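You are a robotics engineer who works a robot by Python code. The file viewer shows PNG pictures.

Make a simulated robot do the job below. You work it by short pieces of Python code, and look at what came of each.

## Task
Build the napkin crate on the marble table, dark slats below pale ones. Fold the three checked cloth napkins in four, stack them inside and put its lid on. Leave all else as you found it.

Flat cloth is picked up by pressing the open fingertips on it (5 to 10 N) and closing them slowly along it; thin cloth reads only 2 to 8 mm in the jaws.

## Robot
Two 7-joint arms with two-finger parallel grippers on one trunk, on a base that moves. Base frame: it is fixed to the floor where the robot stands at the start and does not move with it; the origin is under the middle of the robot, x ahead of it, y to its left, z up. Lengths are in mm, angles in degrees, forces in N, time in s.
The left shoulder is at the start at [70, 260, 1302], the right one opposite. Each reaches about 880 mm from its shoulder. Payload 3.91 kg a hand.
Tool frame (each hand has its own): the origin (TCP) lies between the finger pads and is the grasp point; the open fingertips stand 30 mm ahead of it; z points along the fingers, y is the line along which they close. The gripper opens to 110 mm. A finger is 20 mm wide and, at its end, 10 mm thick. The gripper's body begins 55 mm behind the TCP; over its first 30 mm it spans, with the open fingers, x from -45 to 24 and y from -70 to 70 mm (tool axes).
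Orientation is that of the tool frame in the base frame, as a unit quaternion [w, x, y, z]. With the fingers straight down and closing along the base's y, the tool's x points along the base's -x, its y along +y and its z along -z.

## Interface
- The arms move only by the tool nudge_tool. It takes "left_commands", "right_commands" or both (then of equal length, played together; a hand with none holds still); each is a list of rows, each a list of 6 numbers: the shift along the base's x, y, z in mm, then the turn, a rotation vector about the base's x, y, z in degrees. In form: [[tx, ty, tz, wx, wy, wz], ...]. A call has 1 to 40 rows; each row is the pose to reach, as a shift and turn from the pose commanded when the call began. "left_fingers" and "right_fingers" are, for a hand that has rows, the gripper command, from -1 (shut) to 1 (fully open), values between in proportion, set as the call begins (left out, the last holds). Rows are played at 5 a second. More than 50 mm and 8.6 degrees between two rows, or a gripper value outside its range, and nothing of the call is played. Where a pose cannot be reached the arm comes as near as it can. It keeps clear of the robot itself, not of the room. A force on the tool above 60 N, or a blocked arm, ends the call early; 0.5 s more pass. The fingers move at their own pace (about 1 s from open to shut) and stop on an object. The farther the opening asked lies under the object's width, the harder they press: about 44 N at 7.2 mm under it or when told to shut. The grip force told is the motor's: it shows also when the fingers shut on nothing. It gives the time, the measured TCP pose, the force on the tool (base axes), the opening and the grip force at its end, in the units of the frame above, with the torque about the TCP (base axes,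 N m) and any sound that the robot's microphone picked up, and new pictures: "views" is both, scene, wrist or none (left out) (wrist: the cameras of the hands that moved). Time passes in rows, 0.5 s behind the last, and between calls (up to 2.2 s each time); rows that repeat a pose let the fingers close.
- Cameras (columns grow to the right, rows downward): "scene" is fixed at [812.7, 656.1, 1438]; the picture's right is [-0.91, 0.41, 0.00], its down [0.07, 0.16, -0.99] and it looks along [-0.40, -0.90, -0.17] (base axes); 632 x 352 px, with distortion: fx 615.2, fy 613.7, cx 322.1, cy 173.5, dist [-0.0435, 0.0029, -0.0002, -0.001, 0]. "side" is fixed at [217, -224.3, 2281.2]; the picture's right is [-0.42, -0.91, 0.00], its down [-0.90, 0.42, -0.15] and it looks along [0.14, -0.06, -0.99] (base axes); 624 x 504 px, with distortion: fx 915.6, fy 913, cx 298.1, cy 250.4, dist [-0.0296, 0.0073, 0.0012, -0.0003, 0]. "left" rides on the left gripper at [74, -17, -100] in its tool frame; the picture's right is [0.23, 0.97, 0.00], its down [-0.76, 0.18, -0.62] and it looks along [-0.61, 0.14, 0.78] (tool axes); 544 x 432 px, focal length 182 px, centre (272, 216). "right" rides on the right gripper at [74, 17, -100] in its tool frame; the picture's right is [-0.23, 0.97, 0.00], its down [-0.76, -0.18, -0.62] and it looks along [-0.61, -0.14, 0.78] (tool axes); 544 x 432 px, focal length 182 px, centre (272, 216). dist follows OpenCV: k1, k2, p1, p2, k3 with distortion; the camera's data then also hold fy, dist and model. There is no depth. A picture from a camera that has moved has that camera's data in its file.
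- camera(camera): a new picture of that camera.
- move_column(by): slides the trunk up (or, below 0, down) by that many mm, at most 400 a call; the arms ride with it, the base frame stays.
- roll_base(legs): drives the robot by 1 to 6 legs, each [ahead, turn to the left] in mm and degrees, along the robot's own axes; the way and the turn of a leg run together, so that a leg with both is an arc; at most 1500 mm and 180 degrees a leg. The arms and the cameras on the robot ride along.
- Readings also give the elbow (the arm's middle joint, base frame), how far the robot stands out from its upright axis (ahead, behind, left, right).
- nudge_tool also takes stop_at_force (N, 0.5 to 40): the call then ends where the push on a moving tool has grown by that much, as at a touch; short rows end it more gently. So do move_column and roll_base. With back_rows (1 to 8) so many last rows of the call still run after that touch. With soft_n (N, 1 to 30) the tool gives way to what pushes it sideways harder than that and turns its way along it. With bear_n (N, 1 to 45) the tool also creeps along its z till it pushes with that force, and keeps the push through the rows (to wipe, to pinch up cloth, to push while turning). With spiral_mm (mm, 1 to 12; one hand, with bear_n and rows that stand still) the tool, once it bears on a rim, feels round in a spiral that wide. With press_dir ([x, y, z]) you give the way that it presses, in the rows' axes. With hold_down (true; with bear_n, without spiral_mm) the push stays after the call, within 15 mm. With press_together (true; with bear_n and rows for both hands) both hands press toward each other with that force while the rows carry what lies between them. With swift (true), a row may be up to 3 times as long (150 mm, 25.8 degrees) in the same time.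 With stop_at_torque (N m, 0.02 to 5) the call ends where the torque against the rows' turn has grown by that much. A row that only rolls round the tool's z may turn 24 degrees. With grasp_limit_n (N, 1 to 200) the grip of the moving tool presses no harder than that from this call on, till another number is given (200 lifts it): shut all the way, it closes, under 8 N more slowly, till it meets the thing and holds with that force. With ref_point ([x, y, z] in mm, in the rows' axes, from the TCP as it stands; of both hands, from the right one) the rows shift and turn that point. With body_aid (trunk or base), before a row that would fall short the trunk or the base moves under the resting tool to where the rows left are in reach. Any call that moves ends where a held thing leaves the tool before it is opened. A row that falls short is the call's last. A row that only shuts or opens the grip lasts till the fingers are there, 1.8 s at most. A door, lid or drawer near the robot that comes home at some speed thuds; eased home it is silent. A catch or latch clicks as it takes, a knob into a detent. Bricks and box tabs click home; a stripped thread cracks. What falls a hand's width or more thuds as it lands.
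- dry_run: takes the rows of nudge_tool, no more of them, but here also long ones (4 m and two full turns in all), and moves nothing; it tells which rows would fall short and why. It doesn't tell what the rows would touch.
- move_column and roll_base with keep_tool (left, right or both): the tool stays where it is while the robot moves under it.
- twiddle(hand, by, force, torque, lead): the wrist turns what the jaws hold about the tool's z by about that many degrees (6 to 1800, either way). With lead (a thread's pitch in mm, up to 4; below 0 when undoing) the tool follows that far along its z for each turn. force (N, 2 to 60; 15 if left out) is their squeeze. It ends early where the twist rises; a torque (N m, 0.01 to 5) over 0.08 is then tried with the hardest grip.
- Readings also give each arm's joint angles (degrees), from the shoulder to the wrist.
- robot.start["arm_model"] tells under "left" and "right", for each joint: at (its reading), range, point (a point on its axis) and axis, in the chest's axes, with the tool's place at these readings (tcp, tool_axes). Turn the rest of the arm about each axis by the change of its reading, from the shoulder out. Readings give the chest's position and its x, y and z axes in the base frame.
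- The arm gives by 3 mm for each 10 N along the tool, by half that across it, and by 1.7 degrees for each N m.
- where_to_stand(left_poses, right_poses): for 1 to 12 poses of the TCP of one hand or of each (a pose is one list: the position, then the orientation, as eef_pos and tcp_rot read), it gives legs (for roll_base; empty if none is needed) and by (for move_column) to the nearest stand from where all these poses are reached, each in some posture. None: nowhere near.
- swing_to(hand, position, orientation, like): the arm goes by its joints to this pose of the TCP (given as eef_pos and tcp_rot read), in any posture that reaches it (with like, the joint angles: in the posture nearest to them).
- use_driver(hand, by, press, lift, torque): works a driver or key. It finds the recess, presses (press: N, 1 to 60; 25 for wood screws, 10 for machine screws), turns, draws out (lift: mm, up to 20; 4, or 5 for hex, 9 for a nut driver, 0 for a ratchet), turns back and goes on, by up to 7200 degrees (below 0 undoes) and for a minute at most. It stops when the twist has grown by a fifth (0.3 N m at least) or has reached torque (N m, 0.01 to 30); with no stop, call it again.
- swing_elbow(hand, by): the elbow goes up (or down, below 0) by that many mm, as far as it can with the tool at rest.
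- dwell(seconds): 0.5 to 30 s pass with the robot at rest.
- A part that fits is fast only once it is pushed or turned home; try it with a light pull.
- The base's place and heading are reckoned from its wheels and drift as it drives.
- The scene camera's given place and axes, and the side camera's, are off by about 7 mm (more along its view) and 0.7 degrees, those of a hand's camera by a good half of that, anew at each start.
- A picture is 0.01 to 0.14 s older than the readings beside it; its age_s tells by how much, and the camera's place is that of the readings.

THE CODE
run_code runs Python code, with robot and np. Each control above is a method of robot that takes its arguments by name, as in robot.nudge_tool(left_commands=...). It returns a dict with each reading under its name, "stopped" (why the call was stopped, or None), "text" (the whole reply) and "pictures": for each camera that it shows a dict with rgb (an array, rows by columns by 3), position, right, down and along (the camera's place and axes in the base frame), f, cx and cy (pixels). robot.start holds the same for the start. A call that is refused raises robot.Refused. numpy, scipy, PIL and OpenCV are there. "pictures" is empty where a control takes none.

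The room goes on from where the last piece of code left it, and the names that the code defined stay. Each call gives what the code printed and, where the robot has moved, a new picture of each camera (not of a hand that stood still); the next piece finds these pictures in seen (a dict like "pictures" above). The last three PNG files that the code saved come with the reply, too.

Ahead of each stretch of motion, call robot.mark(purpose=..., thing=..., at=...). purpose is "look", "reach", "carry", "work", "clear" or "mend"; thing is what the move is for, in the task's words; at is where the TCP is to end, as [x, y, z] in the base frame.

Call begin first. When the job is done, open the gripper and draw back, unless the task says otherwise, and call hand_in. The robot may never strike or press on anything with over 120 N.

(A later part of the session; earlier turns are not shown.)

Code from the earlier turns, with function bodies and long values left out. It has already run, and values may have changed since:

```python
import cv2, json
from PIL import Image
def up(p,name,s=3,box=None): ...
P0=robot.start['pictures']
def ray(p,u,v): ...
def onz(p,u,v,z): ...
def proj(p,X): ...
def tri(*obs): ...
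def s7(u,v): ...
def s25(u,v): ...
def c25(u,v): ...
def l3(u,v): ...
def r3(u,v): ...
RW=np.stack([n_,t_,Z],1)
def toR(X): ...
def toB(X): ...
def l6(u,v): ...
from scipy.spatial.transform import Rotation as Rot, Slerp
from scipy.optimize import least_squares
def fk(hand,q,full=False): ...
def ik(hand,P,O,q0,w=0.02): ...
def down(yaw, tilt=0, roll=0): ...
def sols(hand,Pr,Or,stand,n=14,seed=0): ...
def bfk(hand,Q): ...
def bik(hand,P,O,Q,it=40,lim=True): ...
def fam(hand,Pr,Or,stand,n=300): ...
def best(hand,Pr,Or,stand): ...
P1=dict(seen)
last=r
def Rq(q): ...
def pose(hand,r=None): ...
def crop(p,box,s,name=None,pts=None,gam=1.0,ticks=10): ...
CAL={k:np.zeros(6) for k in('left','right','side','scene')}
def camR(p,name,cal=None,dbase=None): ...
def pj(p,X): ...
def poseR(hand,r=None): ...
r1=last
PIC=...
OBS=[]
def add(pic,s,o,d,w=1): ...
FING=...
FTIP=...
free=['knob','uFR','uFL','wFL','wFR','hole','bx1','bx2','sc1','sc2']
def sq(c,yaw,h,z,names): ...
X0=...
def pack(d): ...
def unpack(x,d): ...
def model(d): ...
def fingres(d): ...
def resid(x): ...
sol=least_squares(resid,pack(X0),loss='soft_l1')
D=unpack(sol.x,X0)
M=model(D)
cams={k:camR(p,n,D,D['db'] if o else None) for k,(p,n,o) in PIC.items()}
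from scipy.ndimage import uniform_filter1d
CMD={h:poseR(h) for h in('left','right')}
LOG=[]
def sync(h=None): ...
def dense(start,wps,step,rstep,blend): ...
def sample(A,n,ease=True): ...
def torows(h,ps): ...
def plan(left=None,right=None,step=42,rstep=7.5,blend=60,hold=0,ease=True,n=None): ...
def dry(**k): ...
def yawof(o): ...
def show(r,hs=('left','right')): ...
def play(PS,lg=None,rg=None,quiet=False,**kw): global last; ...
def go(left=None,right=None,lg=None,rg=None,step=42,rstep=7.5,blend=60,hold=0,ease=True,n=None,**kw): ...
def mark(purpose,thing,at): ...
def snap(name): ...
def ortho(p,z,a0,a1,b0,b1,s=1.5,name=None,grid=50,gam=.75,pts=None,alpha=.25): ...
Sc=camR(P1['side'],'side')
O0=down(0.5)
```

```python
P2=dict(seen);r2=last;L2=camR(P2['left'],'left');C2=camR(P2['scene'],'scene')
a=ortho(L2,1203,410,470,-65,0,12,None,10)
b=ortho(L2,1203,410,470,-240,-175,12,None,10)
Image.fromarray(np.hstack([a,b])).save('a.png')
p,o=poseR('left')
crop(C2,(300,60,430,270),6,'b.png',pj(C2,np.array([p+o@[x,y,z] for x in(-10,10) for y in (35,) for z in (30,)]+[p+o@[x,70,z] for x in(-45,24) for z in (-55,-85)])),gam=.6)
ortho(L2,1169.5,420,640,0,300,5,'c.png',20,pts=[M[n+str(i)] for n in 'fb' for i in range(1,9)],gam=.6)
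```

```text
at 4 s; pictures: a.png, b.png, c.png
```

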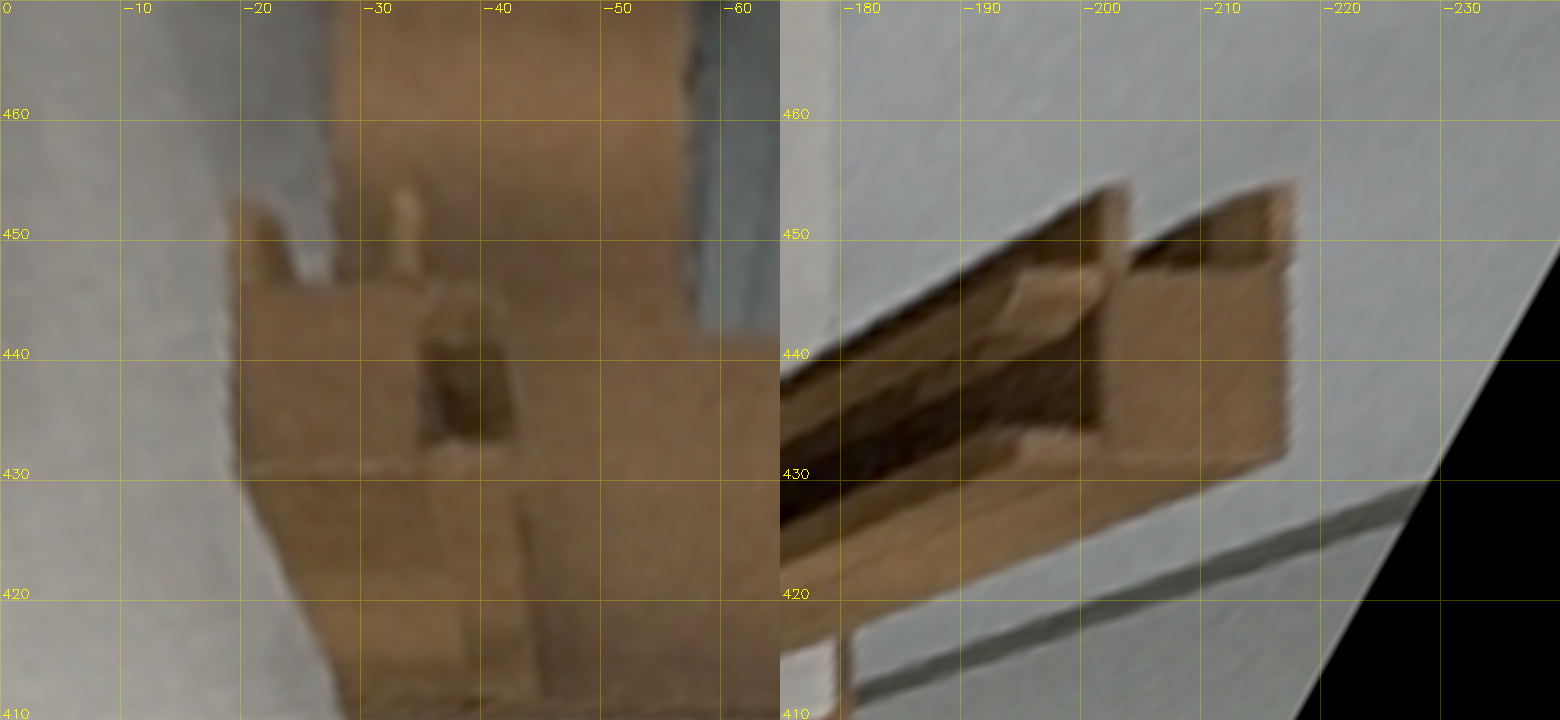

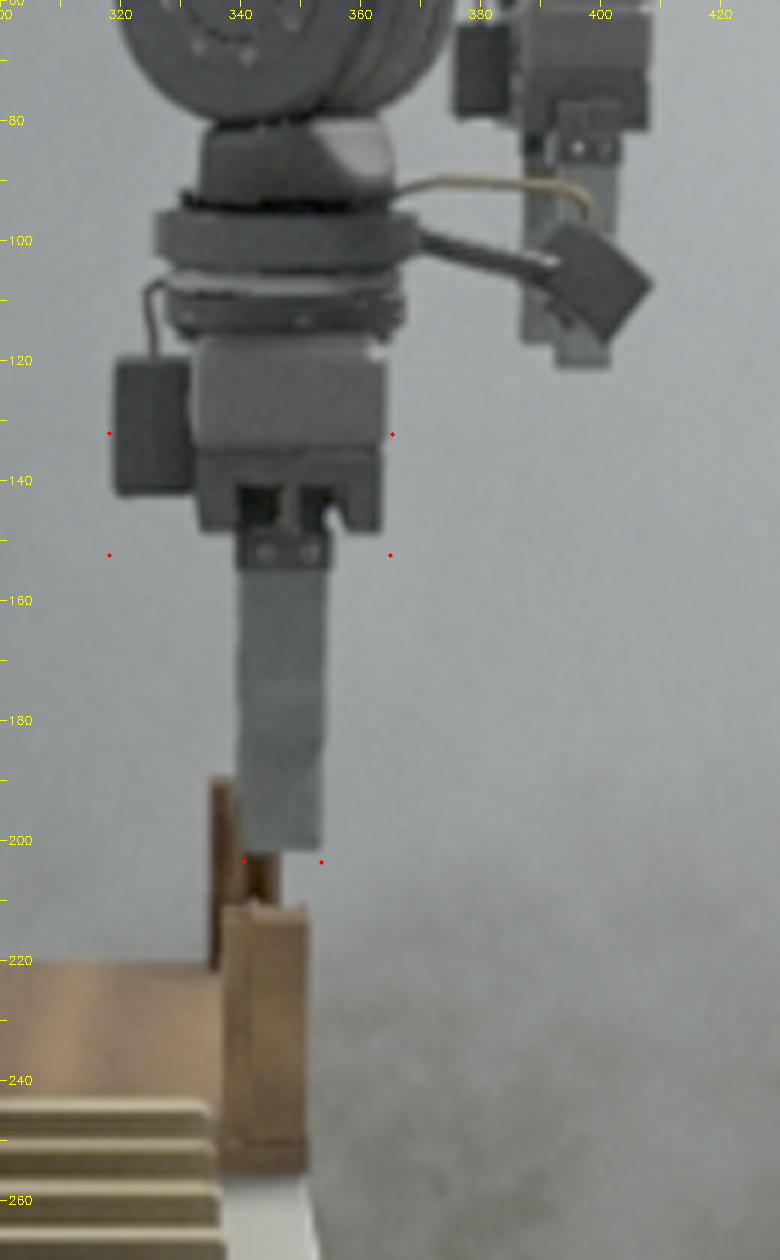

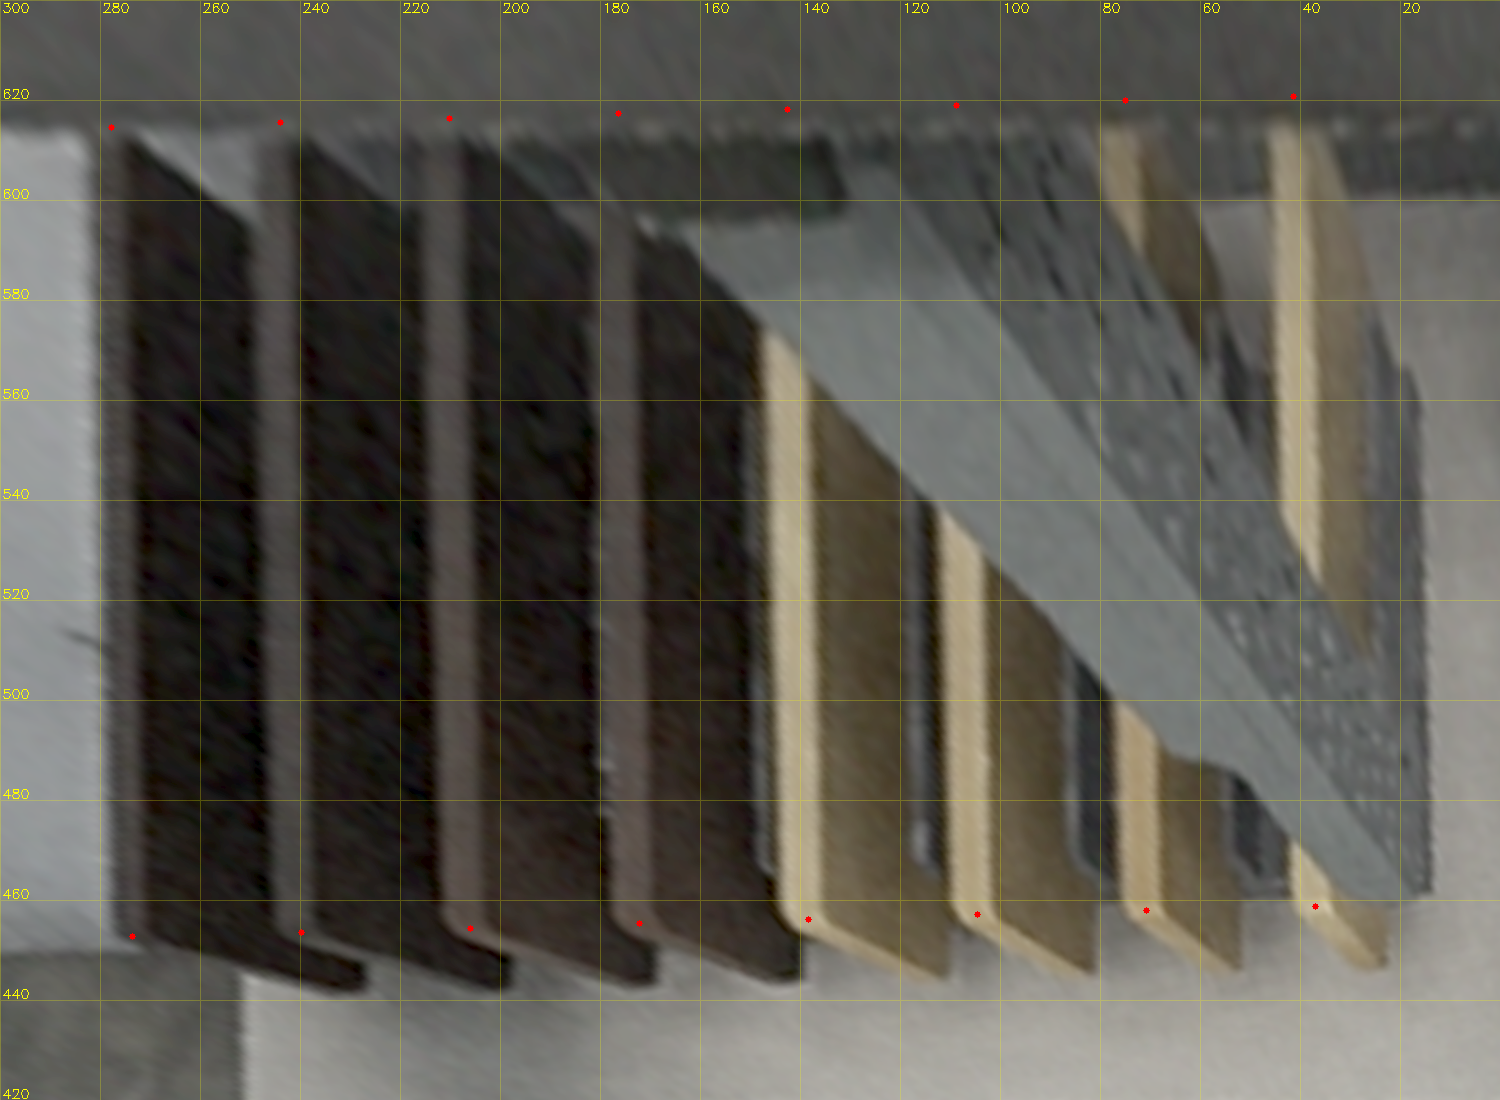

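```python
go(left=[([438.7,-31.2,1178],O0)],step=30)
go(left=[CMD['left']],lg=0,n=1)
O90=down(90.5)
carry=[([438.7,-31.2,1215],O0),([400,0,1250],O0),([290,200,1250],down(40)),([270,380,1200],down(85)),([300,400,1000],O90),([375,400,900],O90)]
dry(left=carry,step=36,rstep=6)
```

```text
> left joints allow a turn about the tool's z of: [20.0, -340.0]
left t=5.7 p=[ 439.1  -29.8 1178.4] yaw=0.4 zax=[-0.  0. -1.] F=[ 0.2 -1.7  0.1] M=[ 0.08  0.02 -0.01] gap=50.0 gf=1.2
    q=[ 138  -10 -126  103  -35   37 -154] el=[ 329.  171. 1563.] err=[0.4 1.4 0.4]
  > left joints allow a turn about the tool's z of: [20.0, -340.0]
left t=6.5 p=[ 440.   -30.6 1178.2] yaw=0.4 zax=[ 0.    0.01 -1.  ] F=[ 1.1 -2.6 -0.1] M=[ 0.14 -0.05  0.01] gap=22.4 gf=44.1
    q=[ 138  -10 -126  102  -36   37 -154] el=[ 329.  169. 1563.] err=[1.3 0.6 0.2]
28 rows: left hand would fall short: row 10, 11, 12, 13, 14, 15, 16, 17, 18, 19, 20, 21, 22, 23, 24, 25, 26, 27, 28 (row 10: joint 1, 4 at its end (1 is at the shoulder); short by 17.0 mm and 3.0 degrees; another posture of the arm reaches the last pose; with body_aid the robot looks for a place from which the rows are in reach)
at 7 s; pictures: scene, left, side
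```

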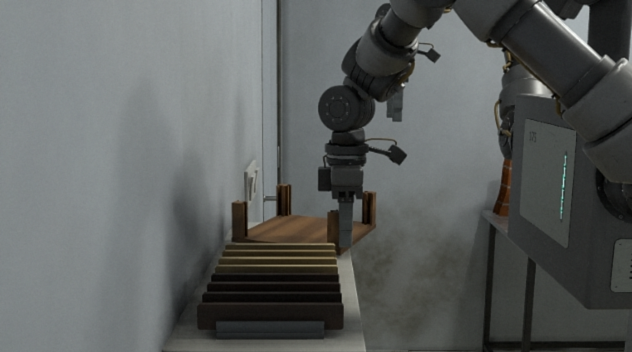

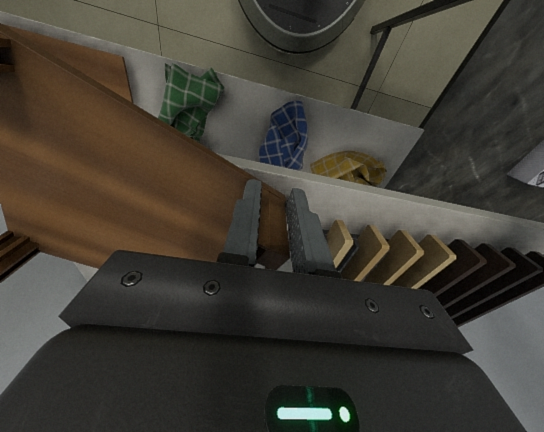

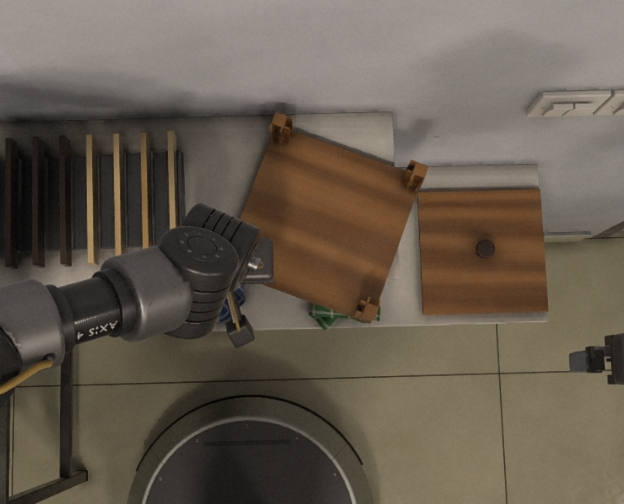

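```python
P3=dict(seen);r3_=last;L3=camR(P3['left'],'left');C3=camR(P3['scene'],'scene');S3=camR(P3['side'],'side')
crop(L3,(200,160,350,290),10,'a.png',gam=.55)
crop(C3,(220,160,400,280),8,'b.png',gam=.6)
ortho(S3,1203,340,660,-300,30,4,'c.png',20)
```

```text
at 7 s; pictures: a.png, b.png, c.png
```

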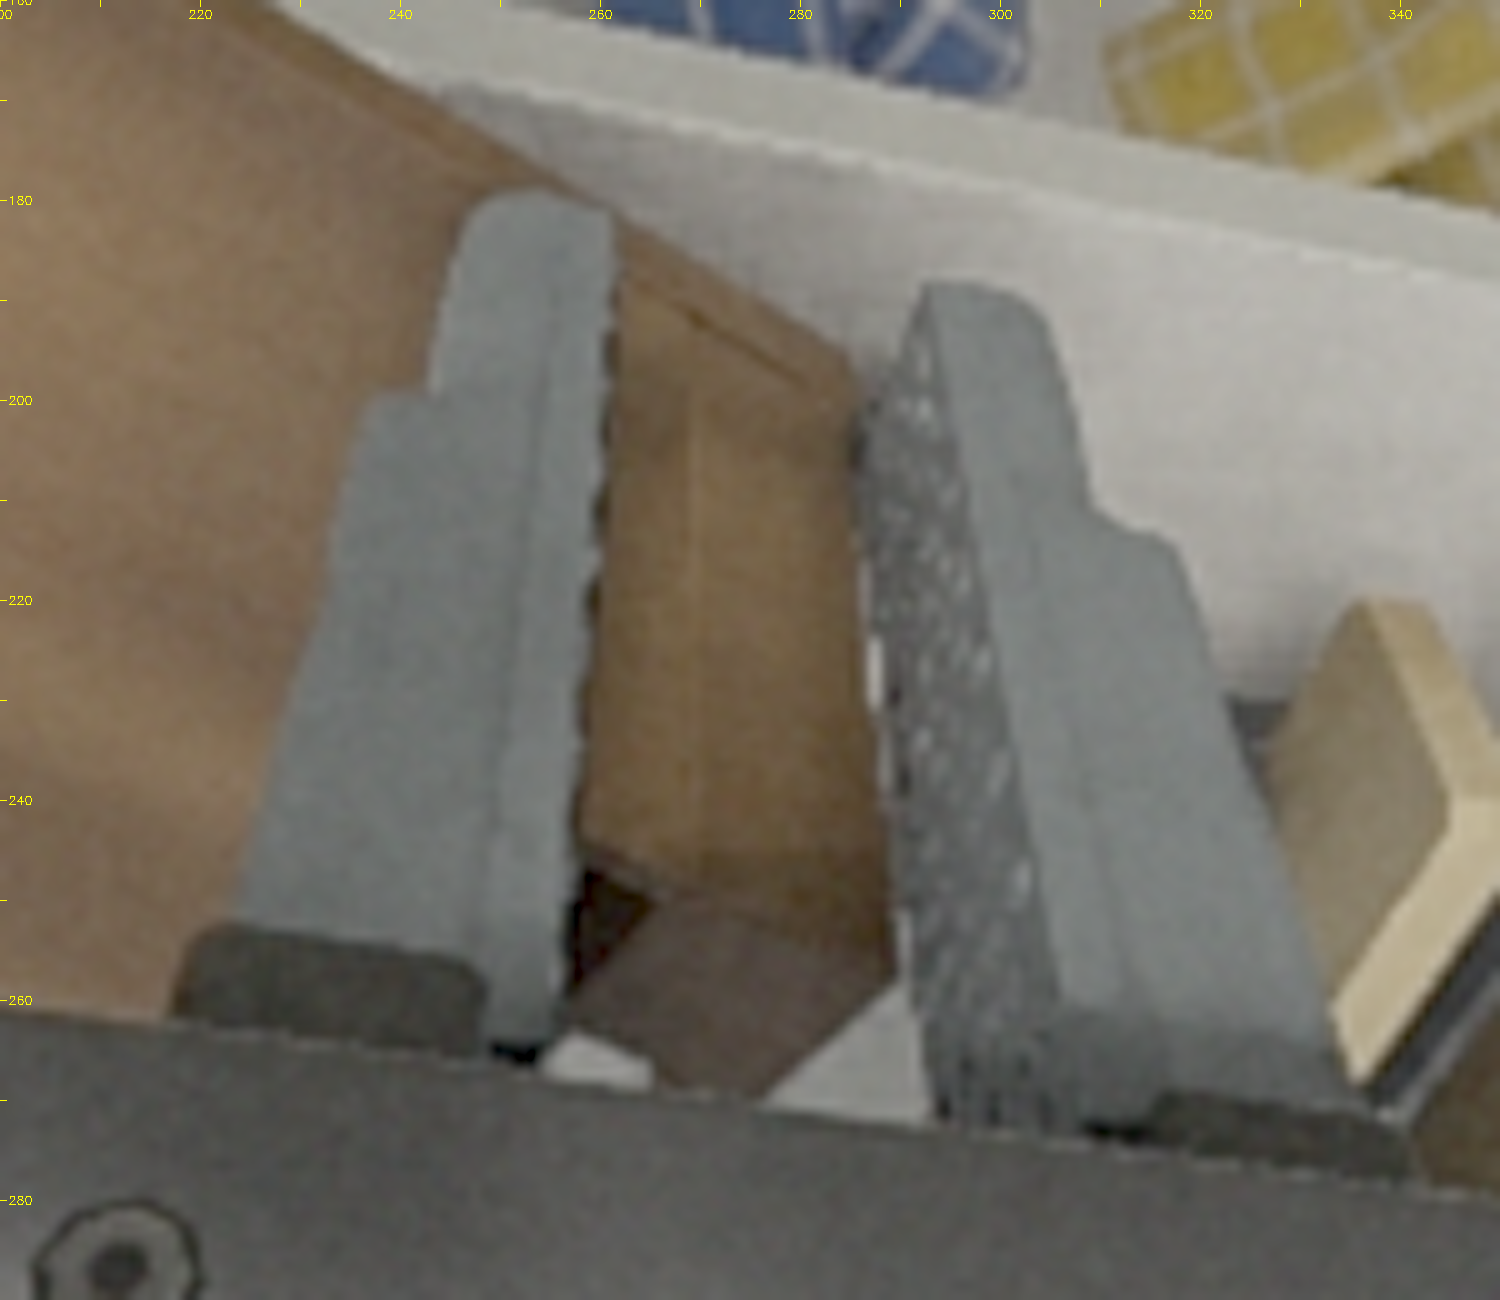

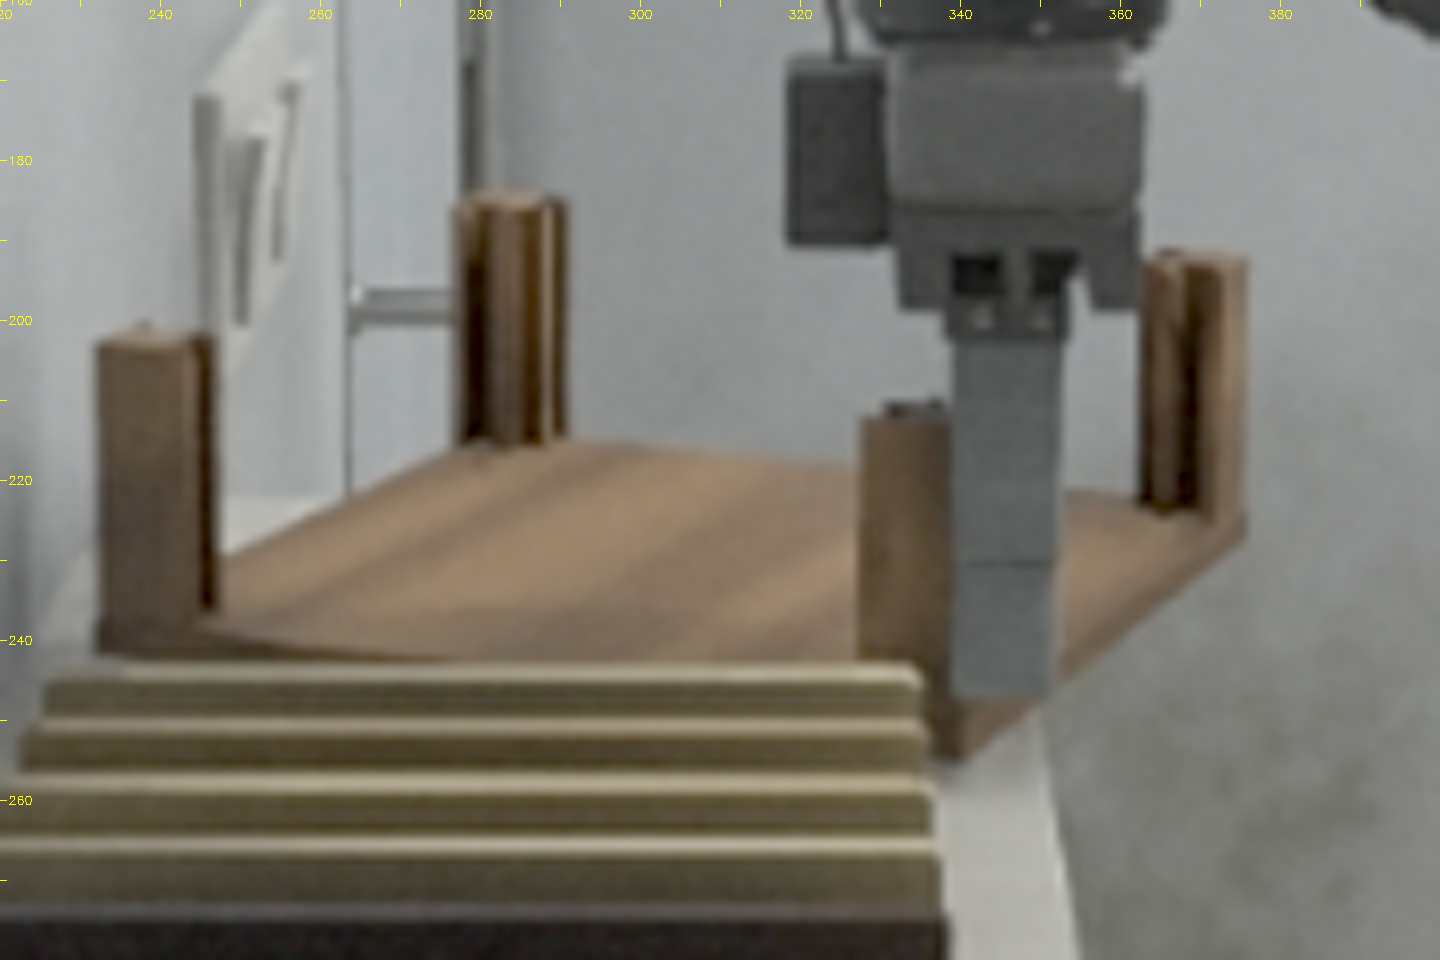

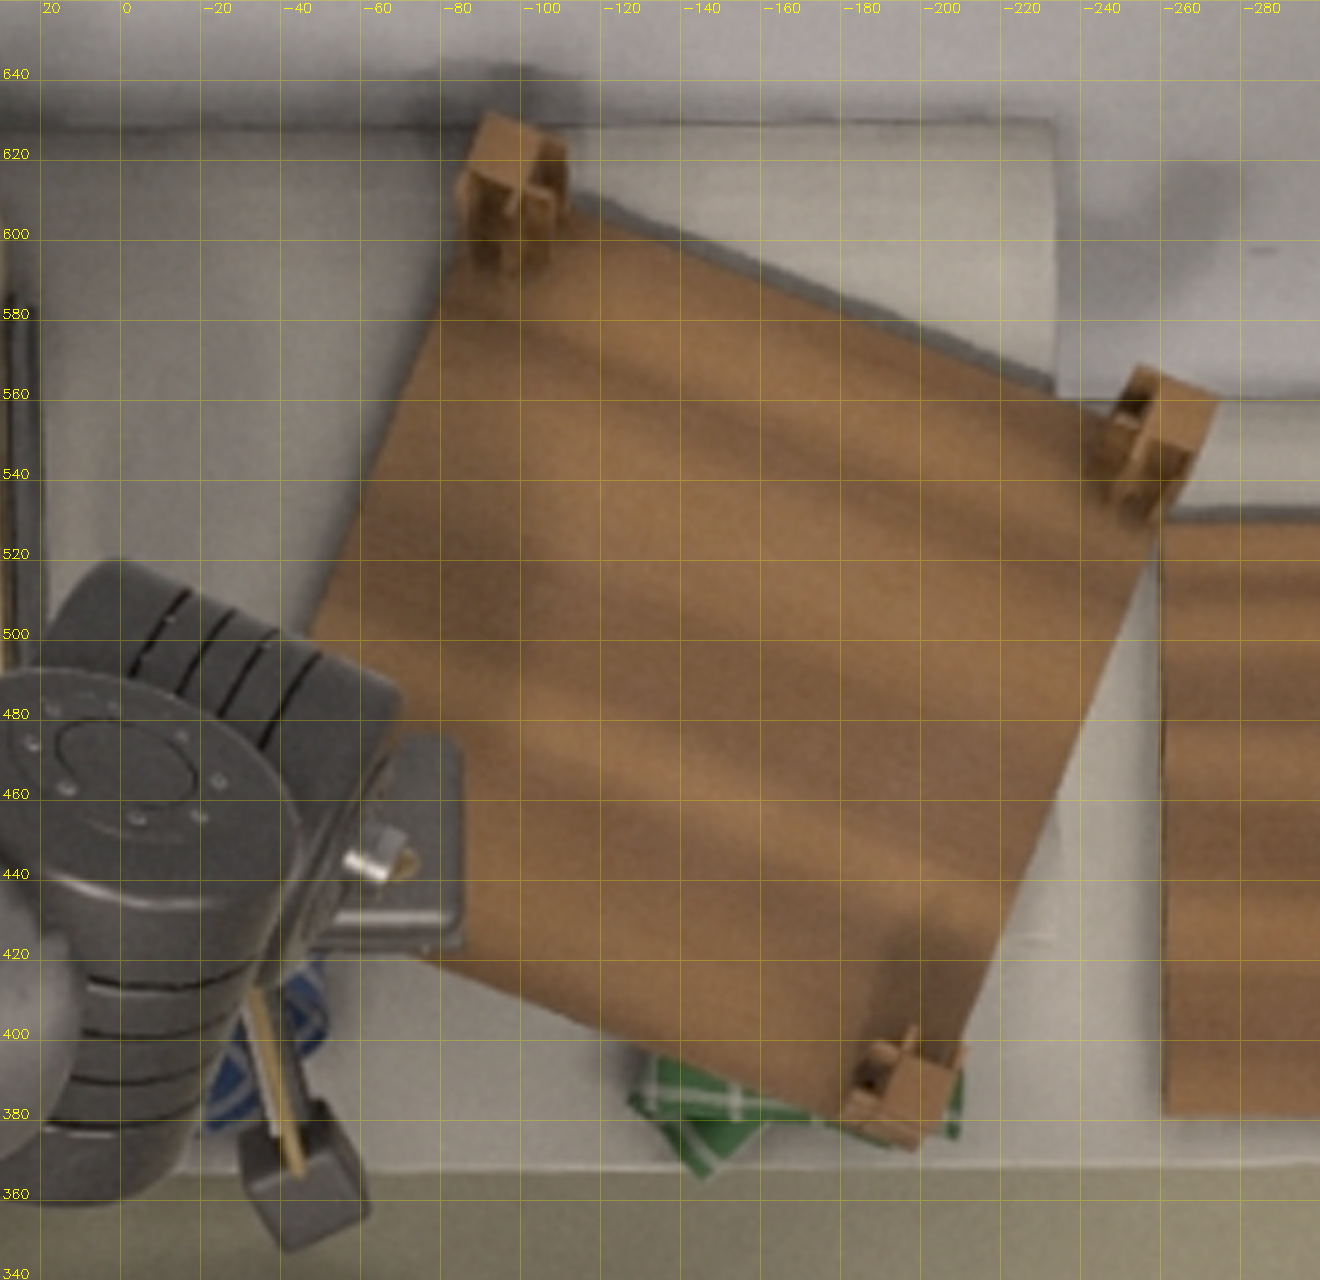

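```python
mark('mend','napkin crate base',[451.8,-29,1178])
go(left=[CMD['left']],lg=52,n=1,quiet=True)
go(left=[([451.5,-29.3,1179],down(68.3))],rstep=8.4)
```

```text
> left joints allow a turn about the tool's z of: [90.0, -270.0]
left t=10.4 p=[ 452.1  -28.1 1179.1] yaw=68.1 zax=[-0. -0. -1.] F=[-0.1  0.3 -0.1] M=[-0.05 -0.01  0.01] gap=52.5 gf=0.1
    q=[ 132   -7 -119   99  -48   36  -93] el=[ 355.  188. 1539.] err=[0.6 1.2 0.1]
at 10 s; pictures: scene, left, side
```

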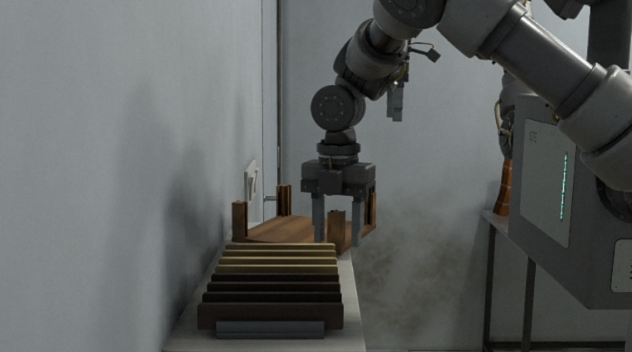

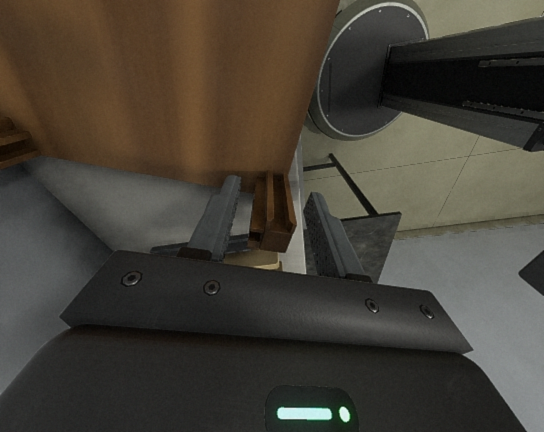

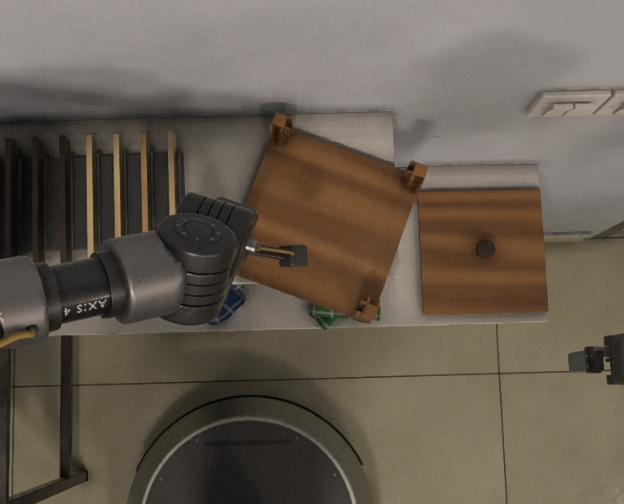

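```python
P4=dict(seen);r4=last;L4=camR(P4['left'],'left')
def intool(c,hand,r=None):
    p,o=poseR(hand,r);q=dict(c)
    F=np.diag([-1.,1,-1])  # view frame: a=-tool x, b=tool y, z=-tool z
    q['position']=F@(o.T@(c['position']-p))
    for k in('right','down','along'): q[k]=F@(o.T@c[k])
    return q
T4=intool(L4,'left')
a=ortho(T4,1203-1179.1,-30,30,-35,35,11,None,10,gam=.5)
b=ortho(T4,1141.6-1179.1,-30,30,-35,35,11,None,10,gam=.5)
Image.fromarray(np.hstack([a,b])).save('a.png')
crop(L4,(200,160,350,290),10,'b.png',gam=.55)
```

```text
at 10 s; pictures: a.png, b.png
```

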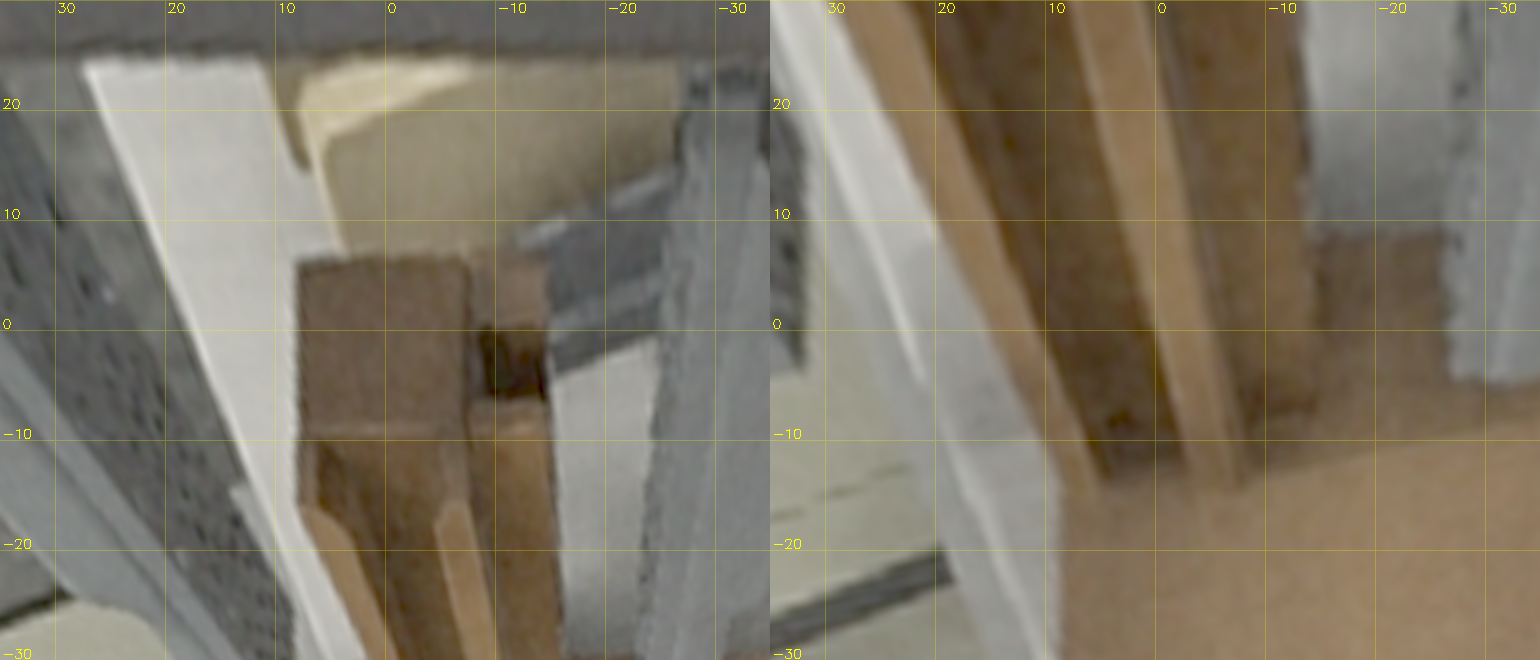

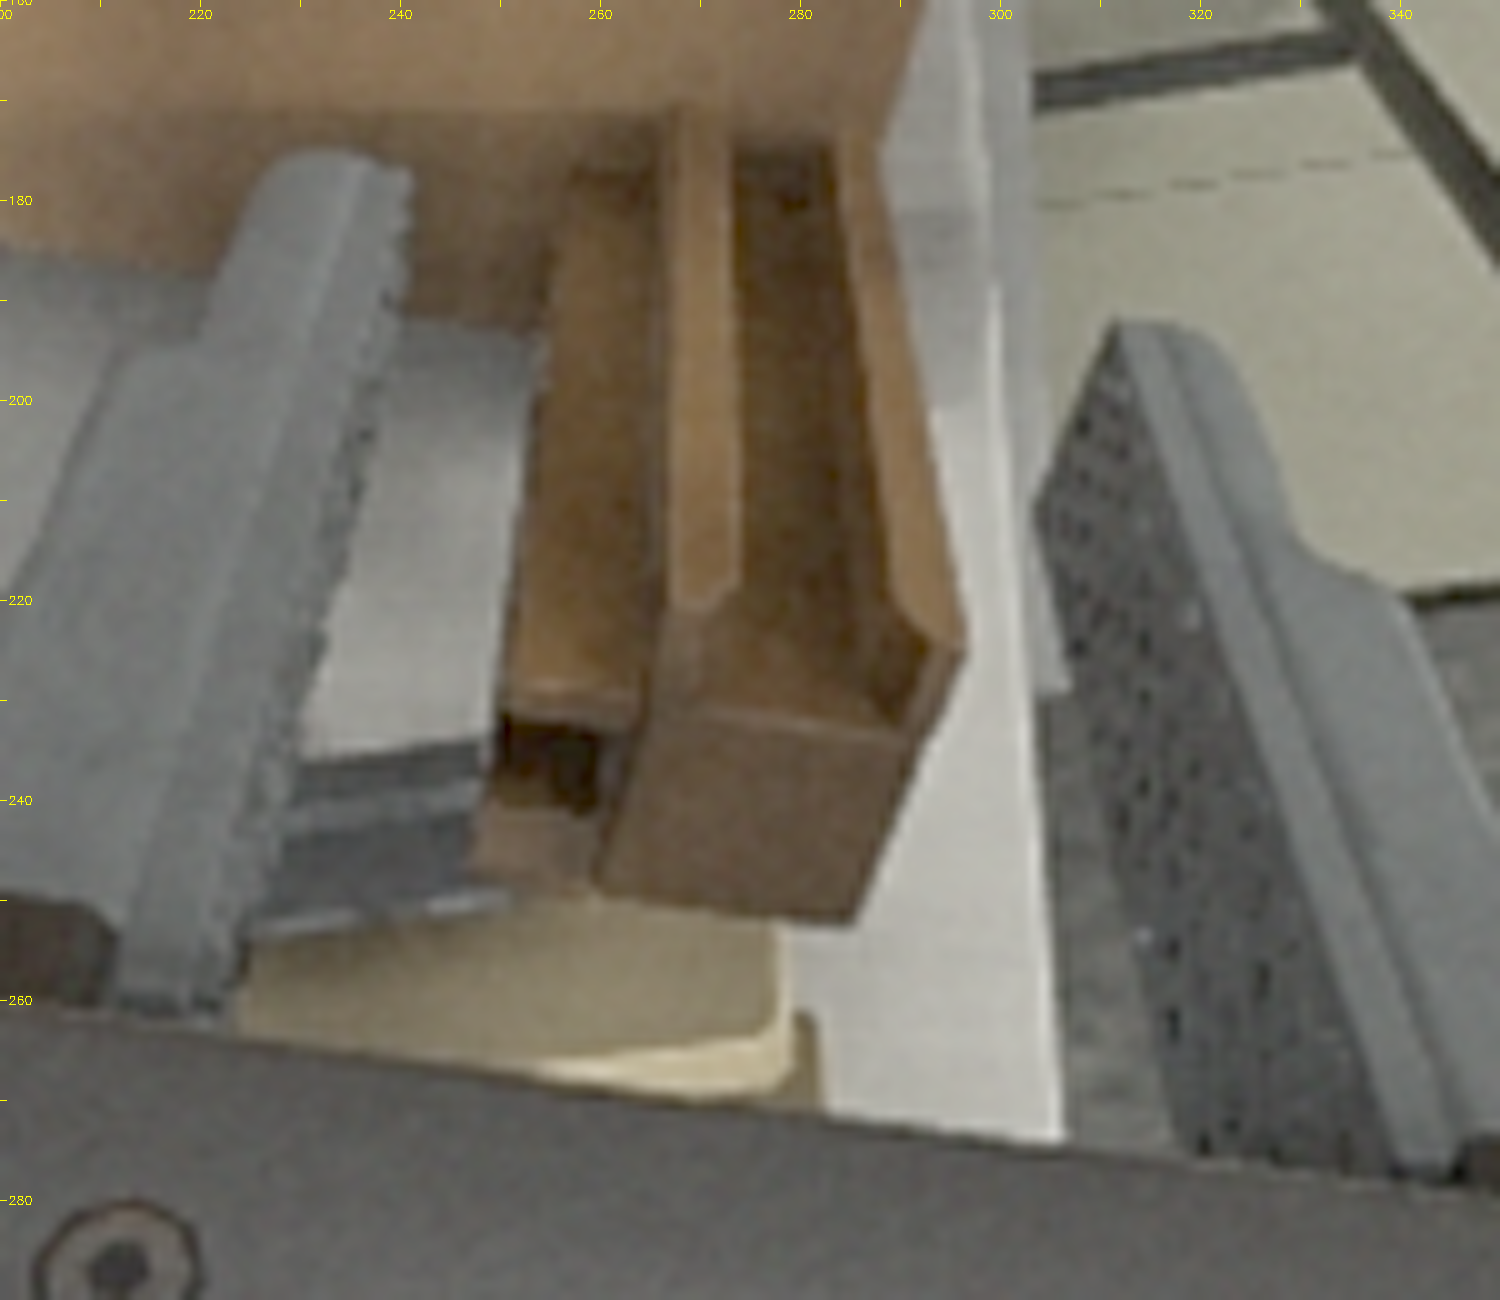

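```python
p,o=CMD['left']
go(left=[(p+o@[0.7,-3.0,0],o)],lg=0,n=2,hold=6,grasp_limit_n=7)
```

```text
> left joints allow a turn about the tool's z of: [90.0, -270.0]
left t=12.5 p=[ 454.7  -30.3 1179. ] yaw=68.1 zax=[-0.  0. -1.] F=[ 0.9 -0.9  0.1] M=[-0.03 -0.08  0.01] gap=25.2 gf=1.0
    q=[ 132   -8 -120   98  -48   36  -94] el=[ 355.  185. 1538.] err=[0.7 0.8 0. ]
at 13 s; pictures: scene, left, side
```

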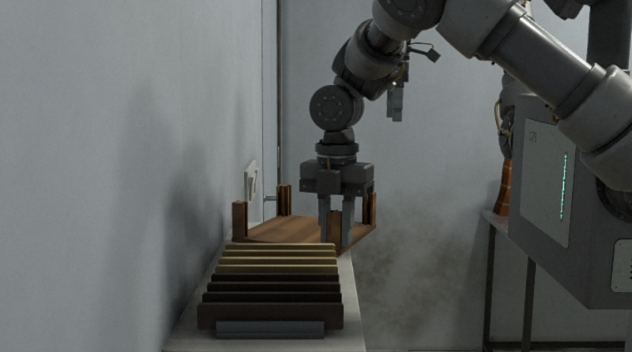

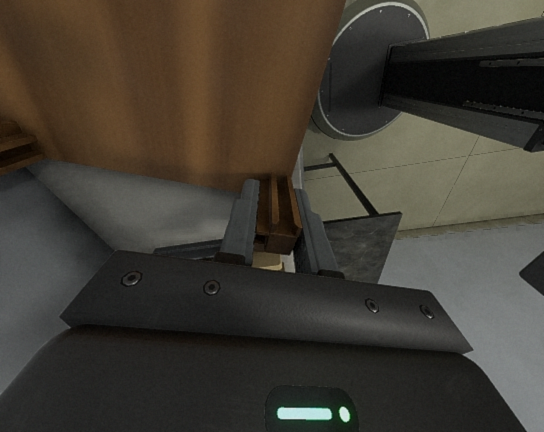

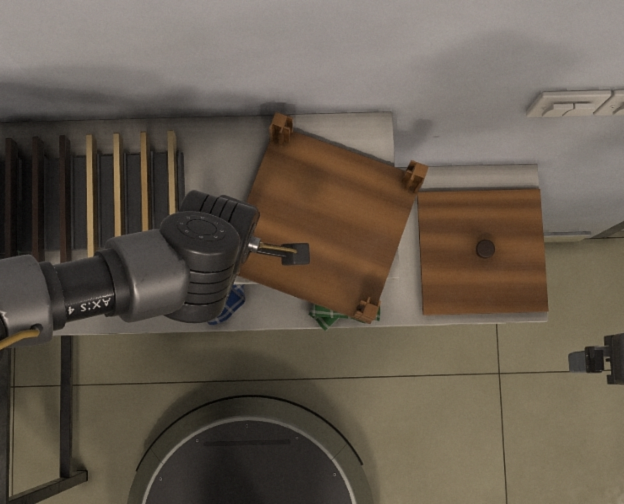

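```python
print(robot.camera(camera='left')['text'][:400])
r=go(left=[CMD['left']],lg=0,n=1,hold=2,grasp_limit_n=25)
```

```text
taken
  > left joints allow a turn about the tool's z of: [90.0, -270.0]
left t=13.5 p=[ 454.8  -30.5 1179. ] yaw=68.6 zax=[ 0.  0. -1.] F=[ 2.  -1.4  0.8] M=[-0.04  0.02  0.22] gap=23.1 gf=26.5
    q=[ 132   -8 -120   98  -48   36  -93] el=[ 355.  185. 1538.] err=[0.8 0.5 0. ]
at 14 s; pictures: scene, side
```

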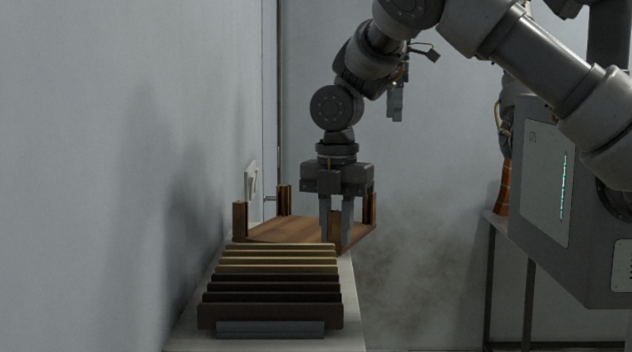

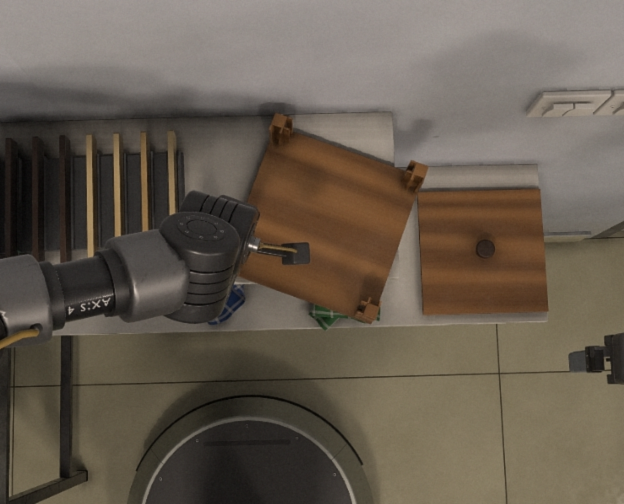

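```python
L5=snap('left');T5=intool(L5,'left')
a=ortho(T5,1202-1179.,-30,30,-35,35,11,None,10,gam=.5)
b=ortho(T5,1142-1179.,-30,30,-35,35,11,None,10,gam=.5)
Image.fromarray(np.hstack([a,b])).save('a.png')
crop(L5,(200,160,350,290),10,'b.png',gam=.55)
S5=snap('side');ortho(S5,1203,340,660,-300,30,4,'c.png',20)
```

```text
at 14 s; pictures: a.png, b.png, c.png
```

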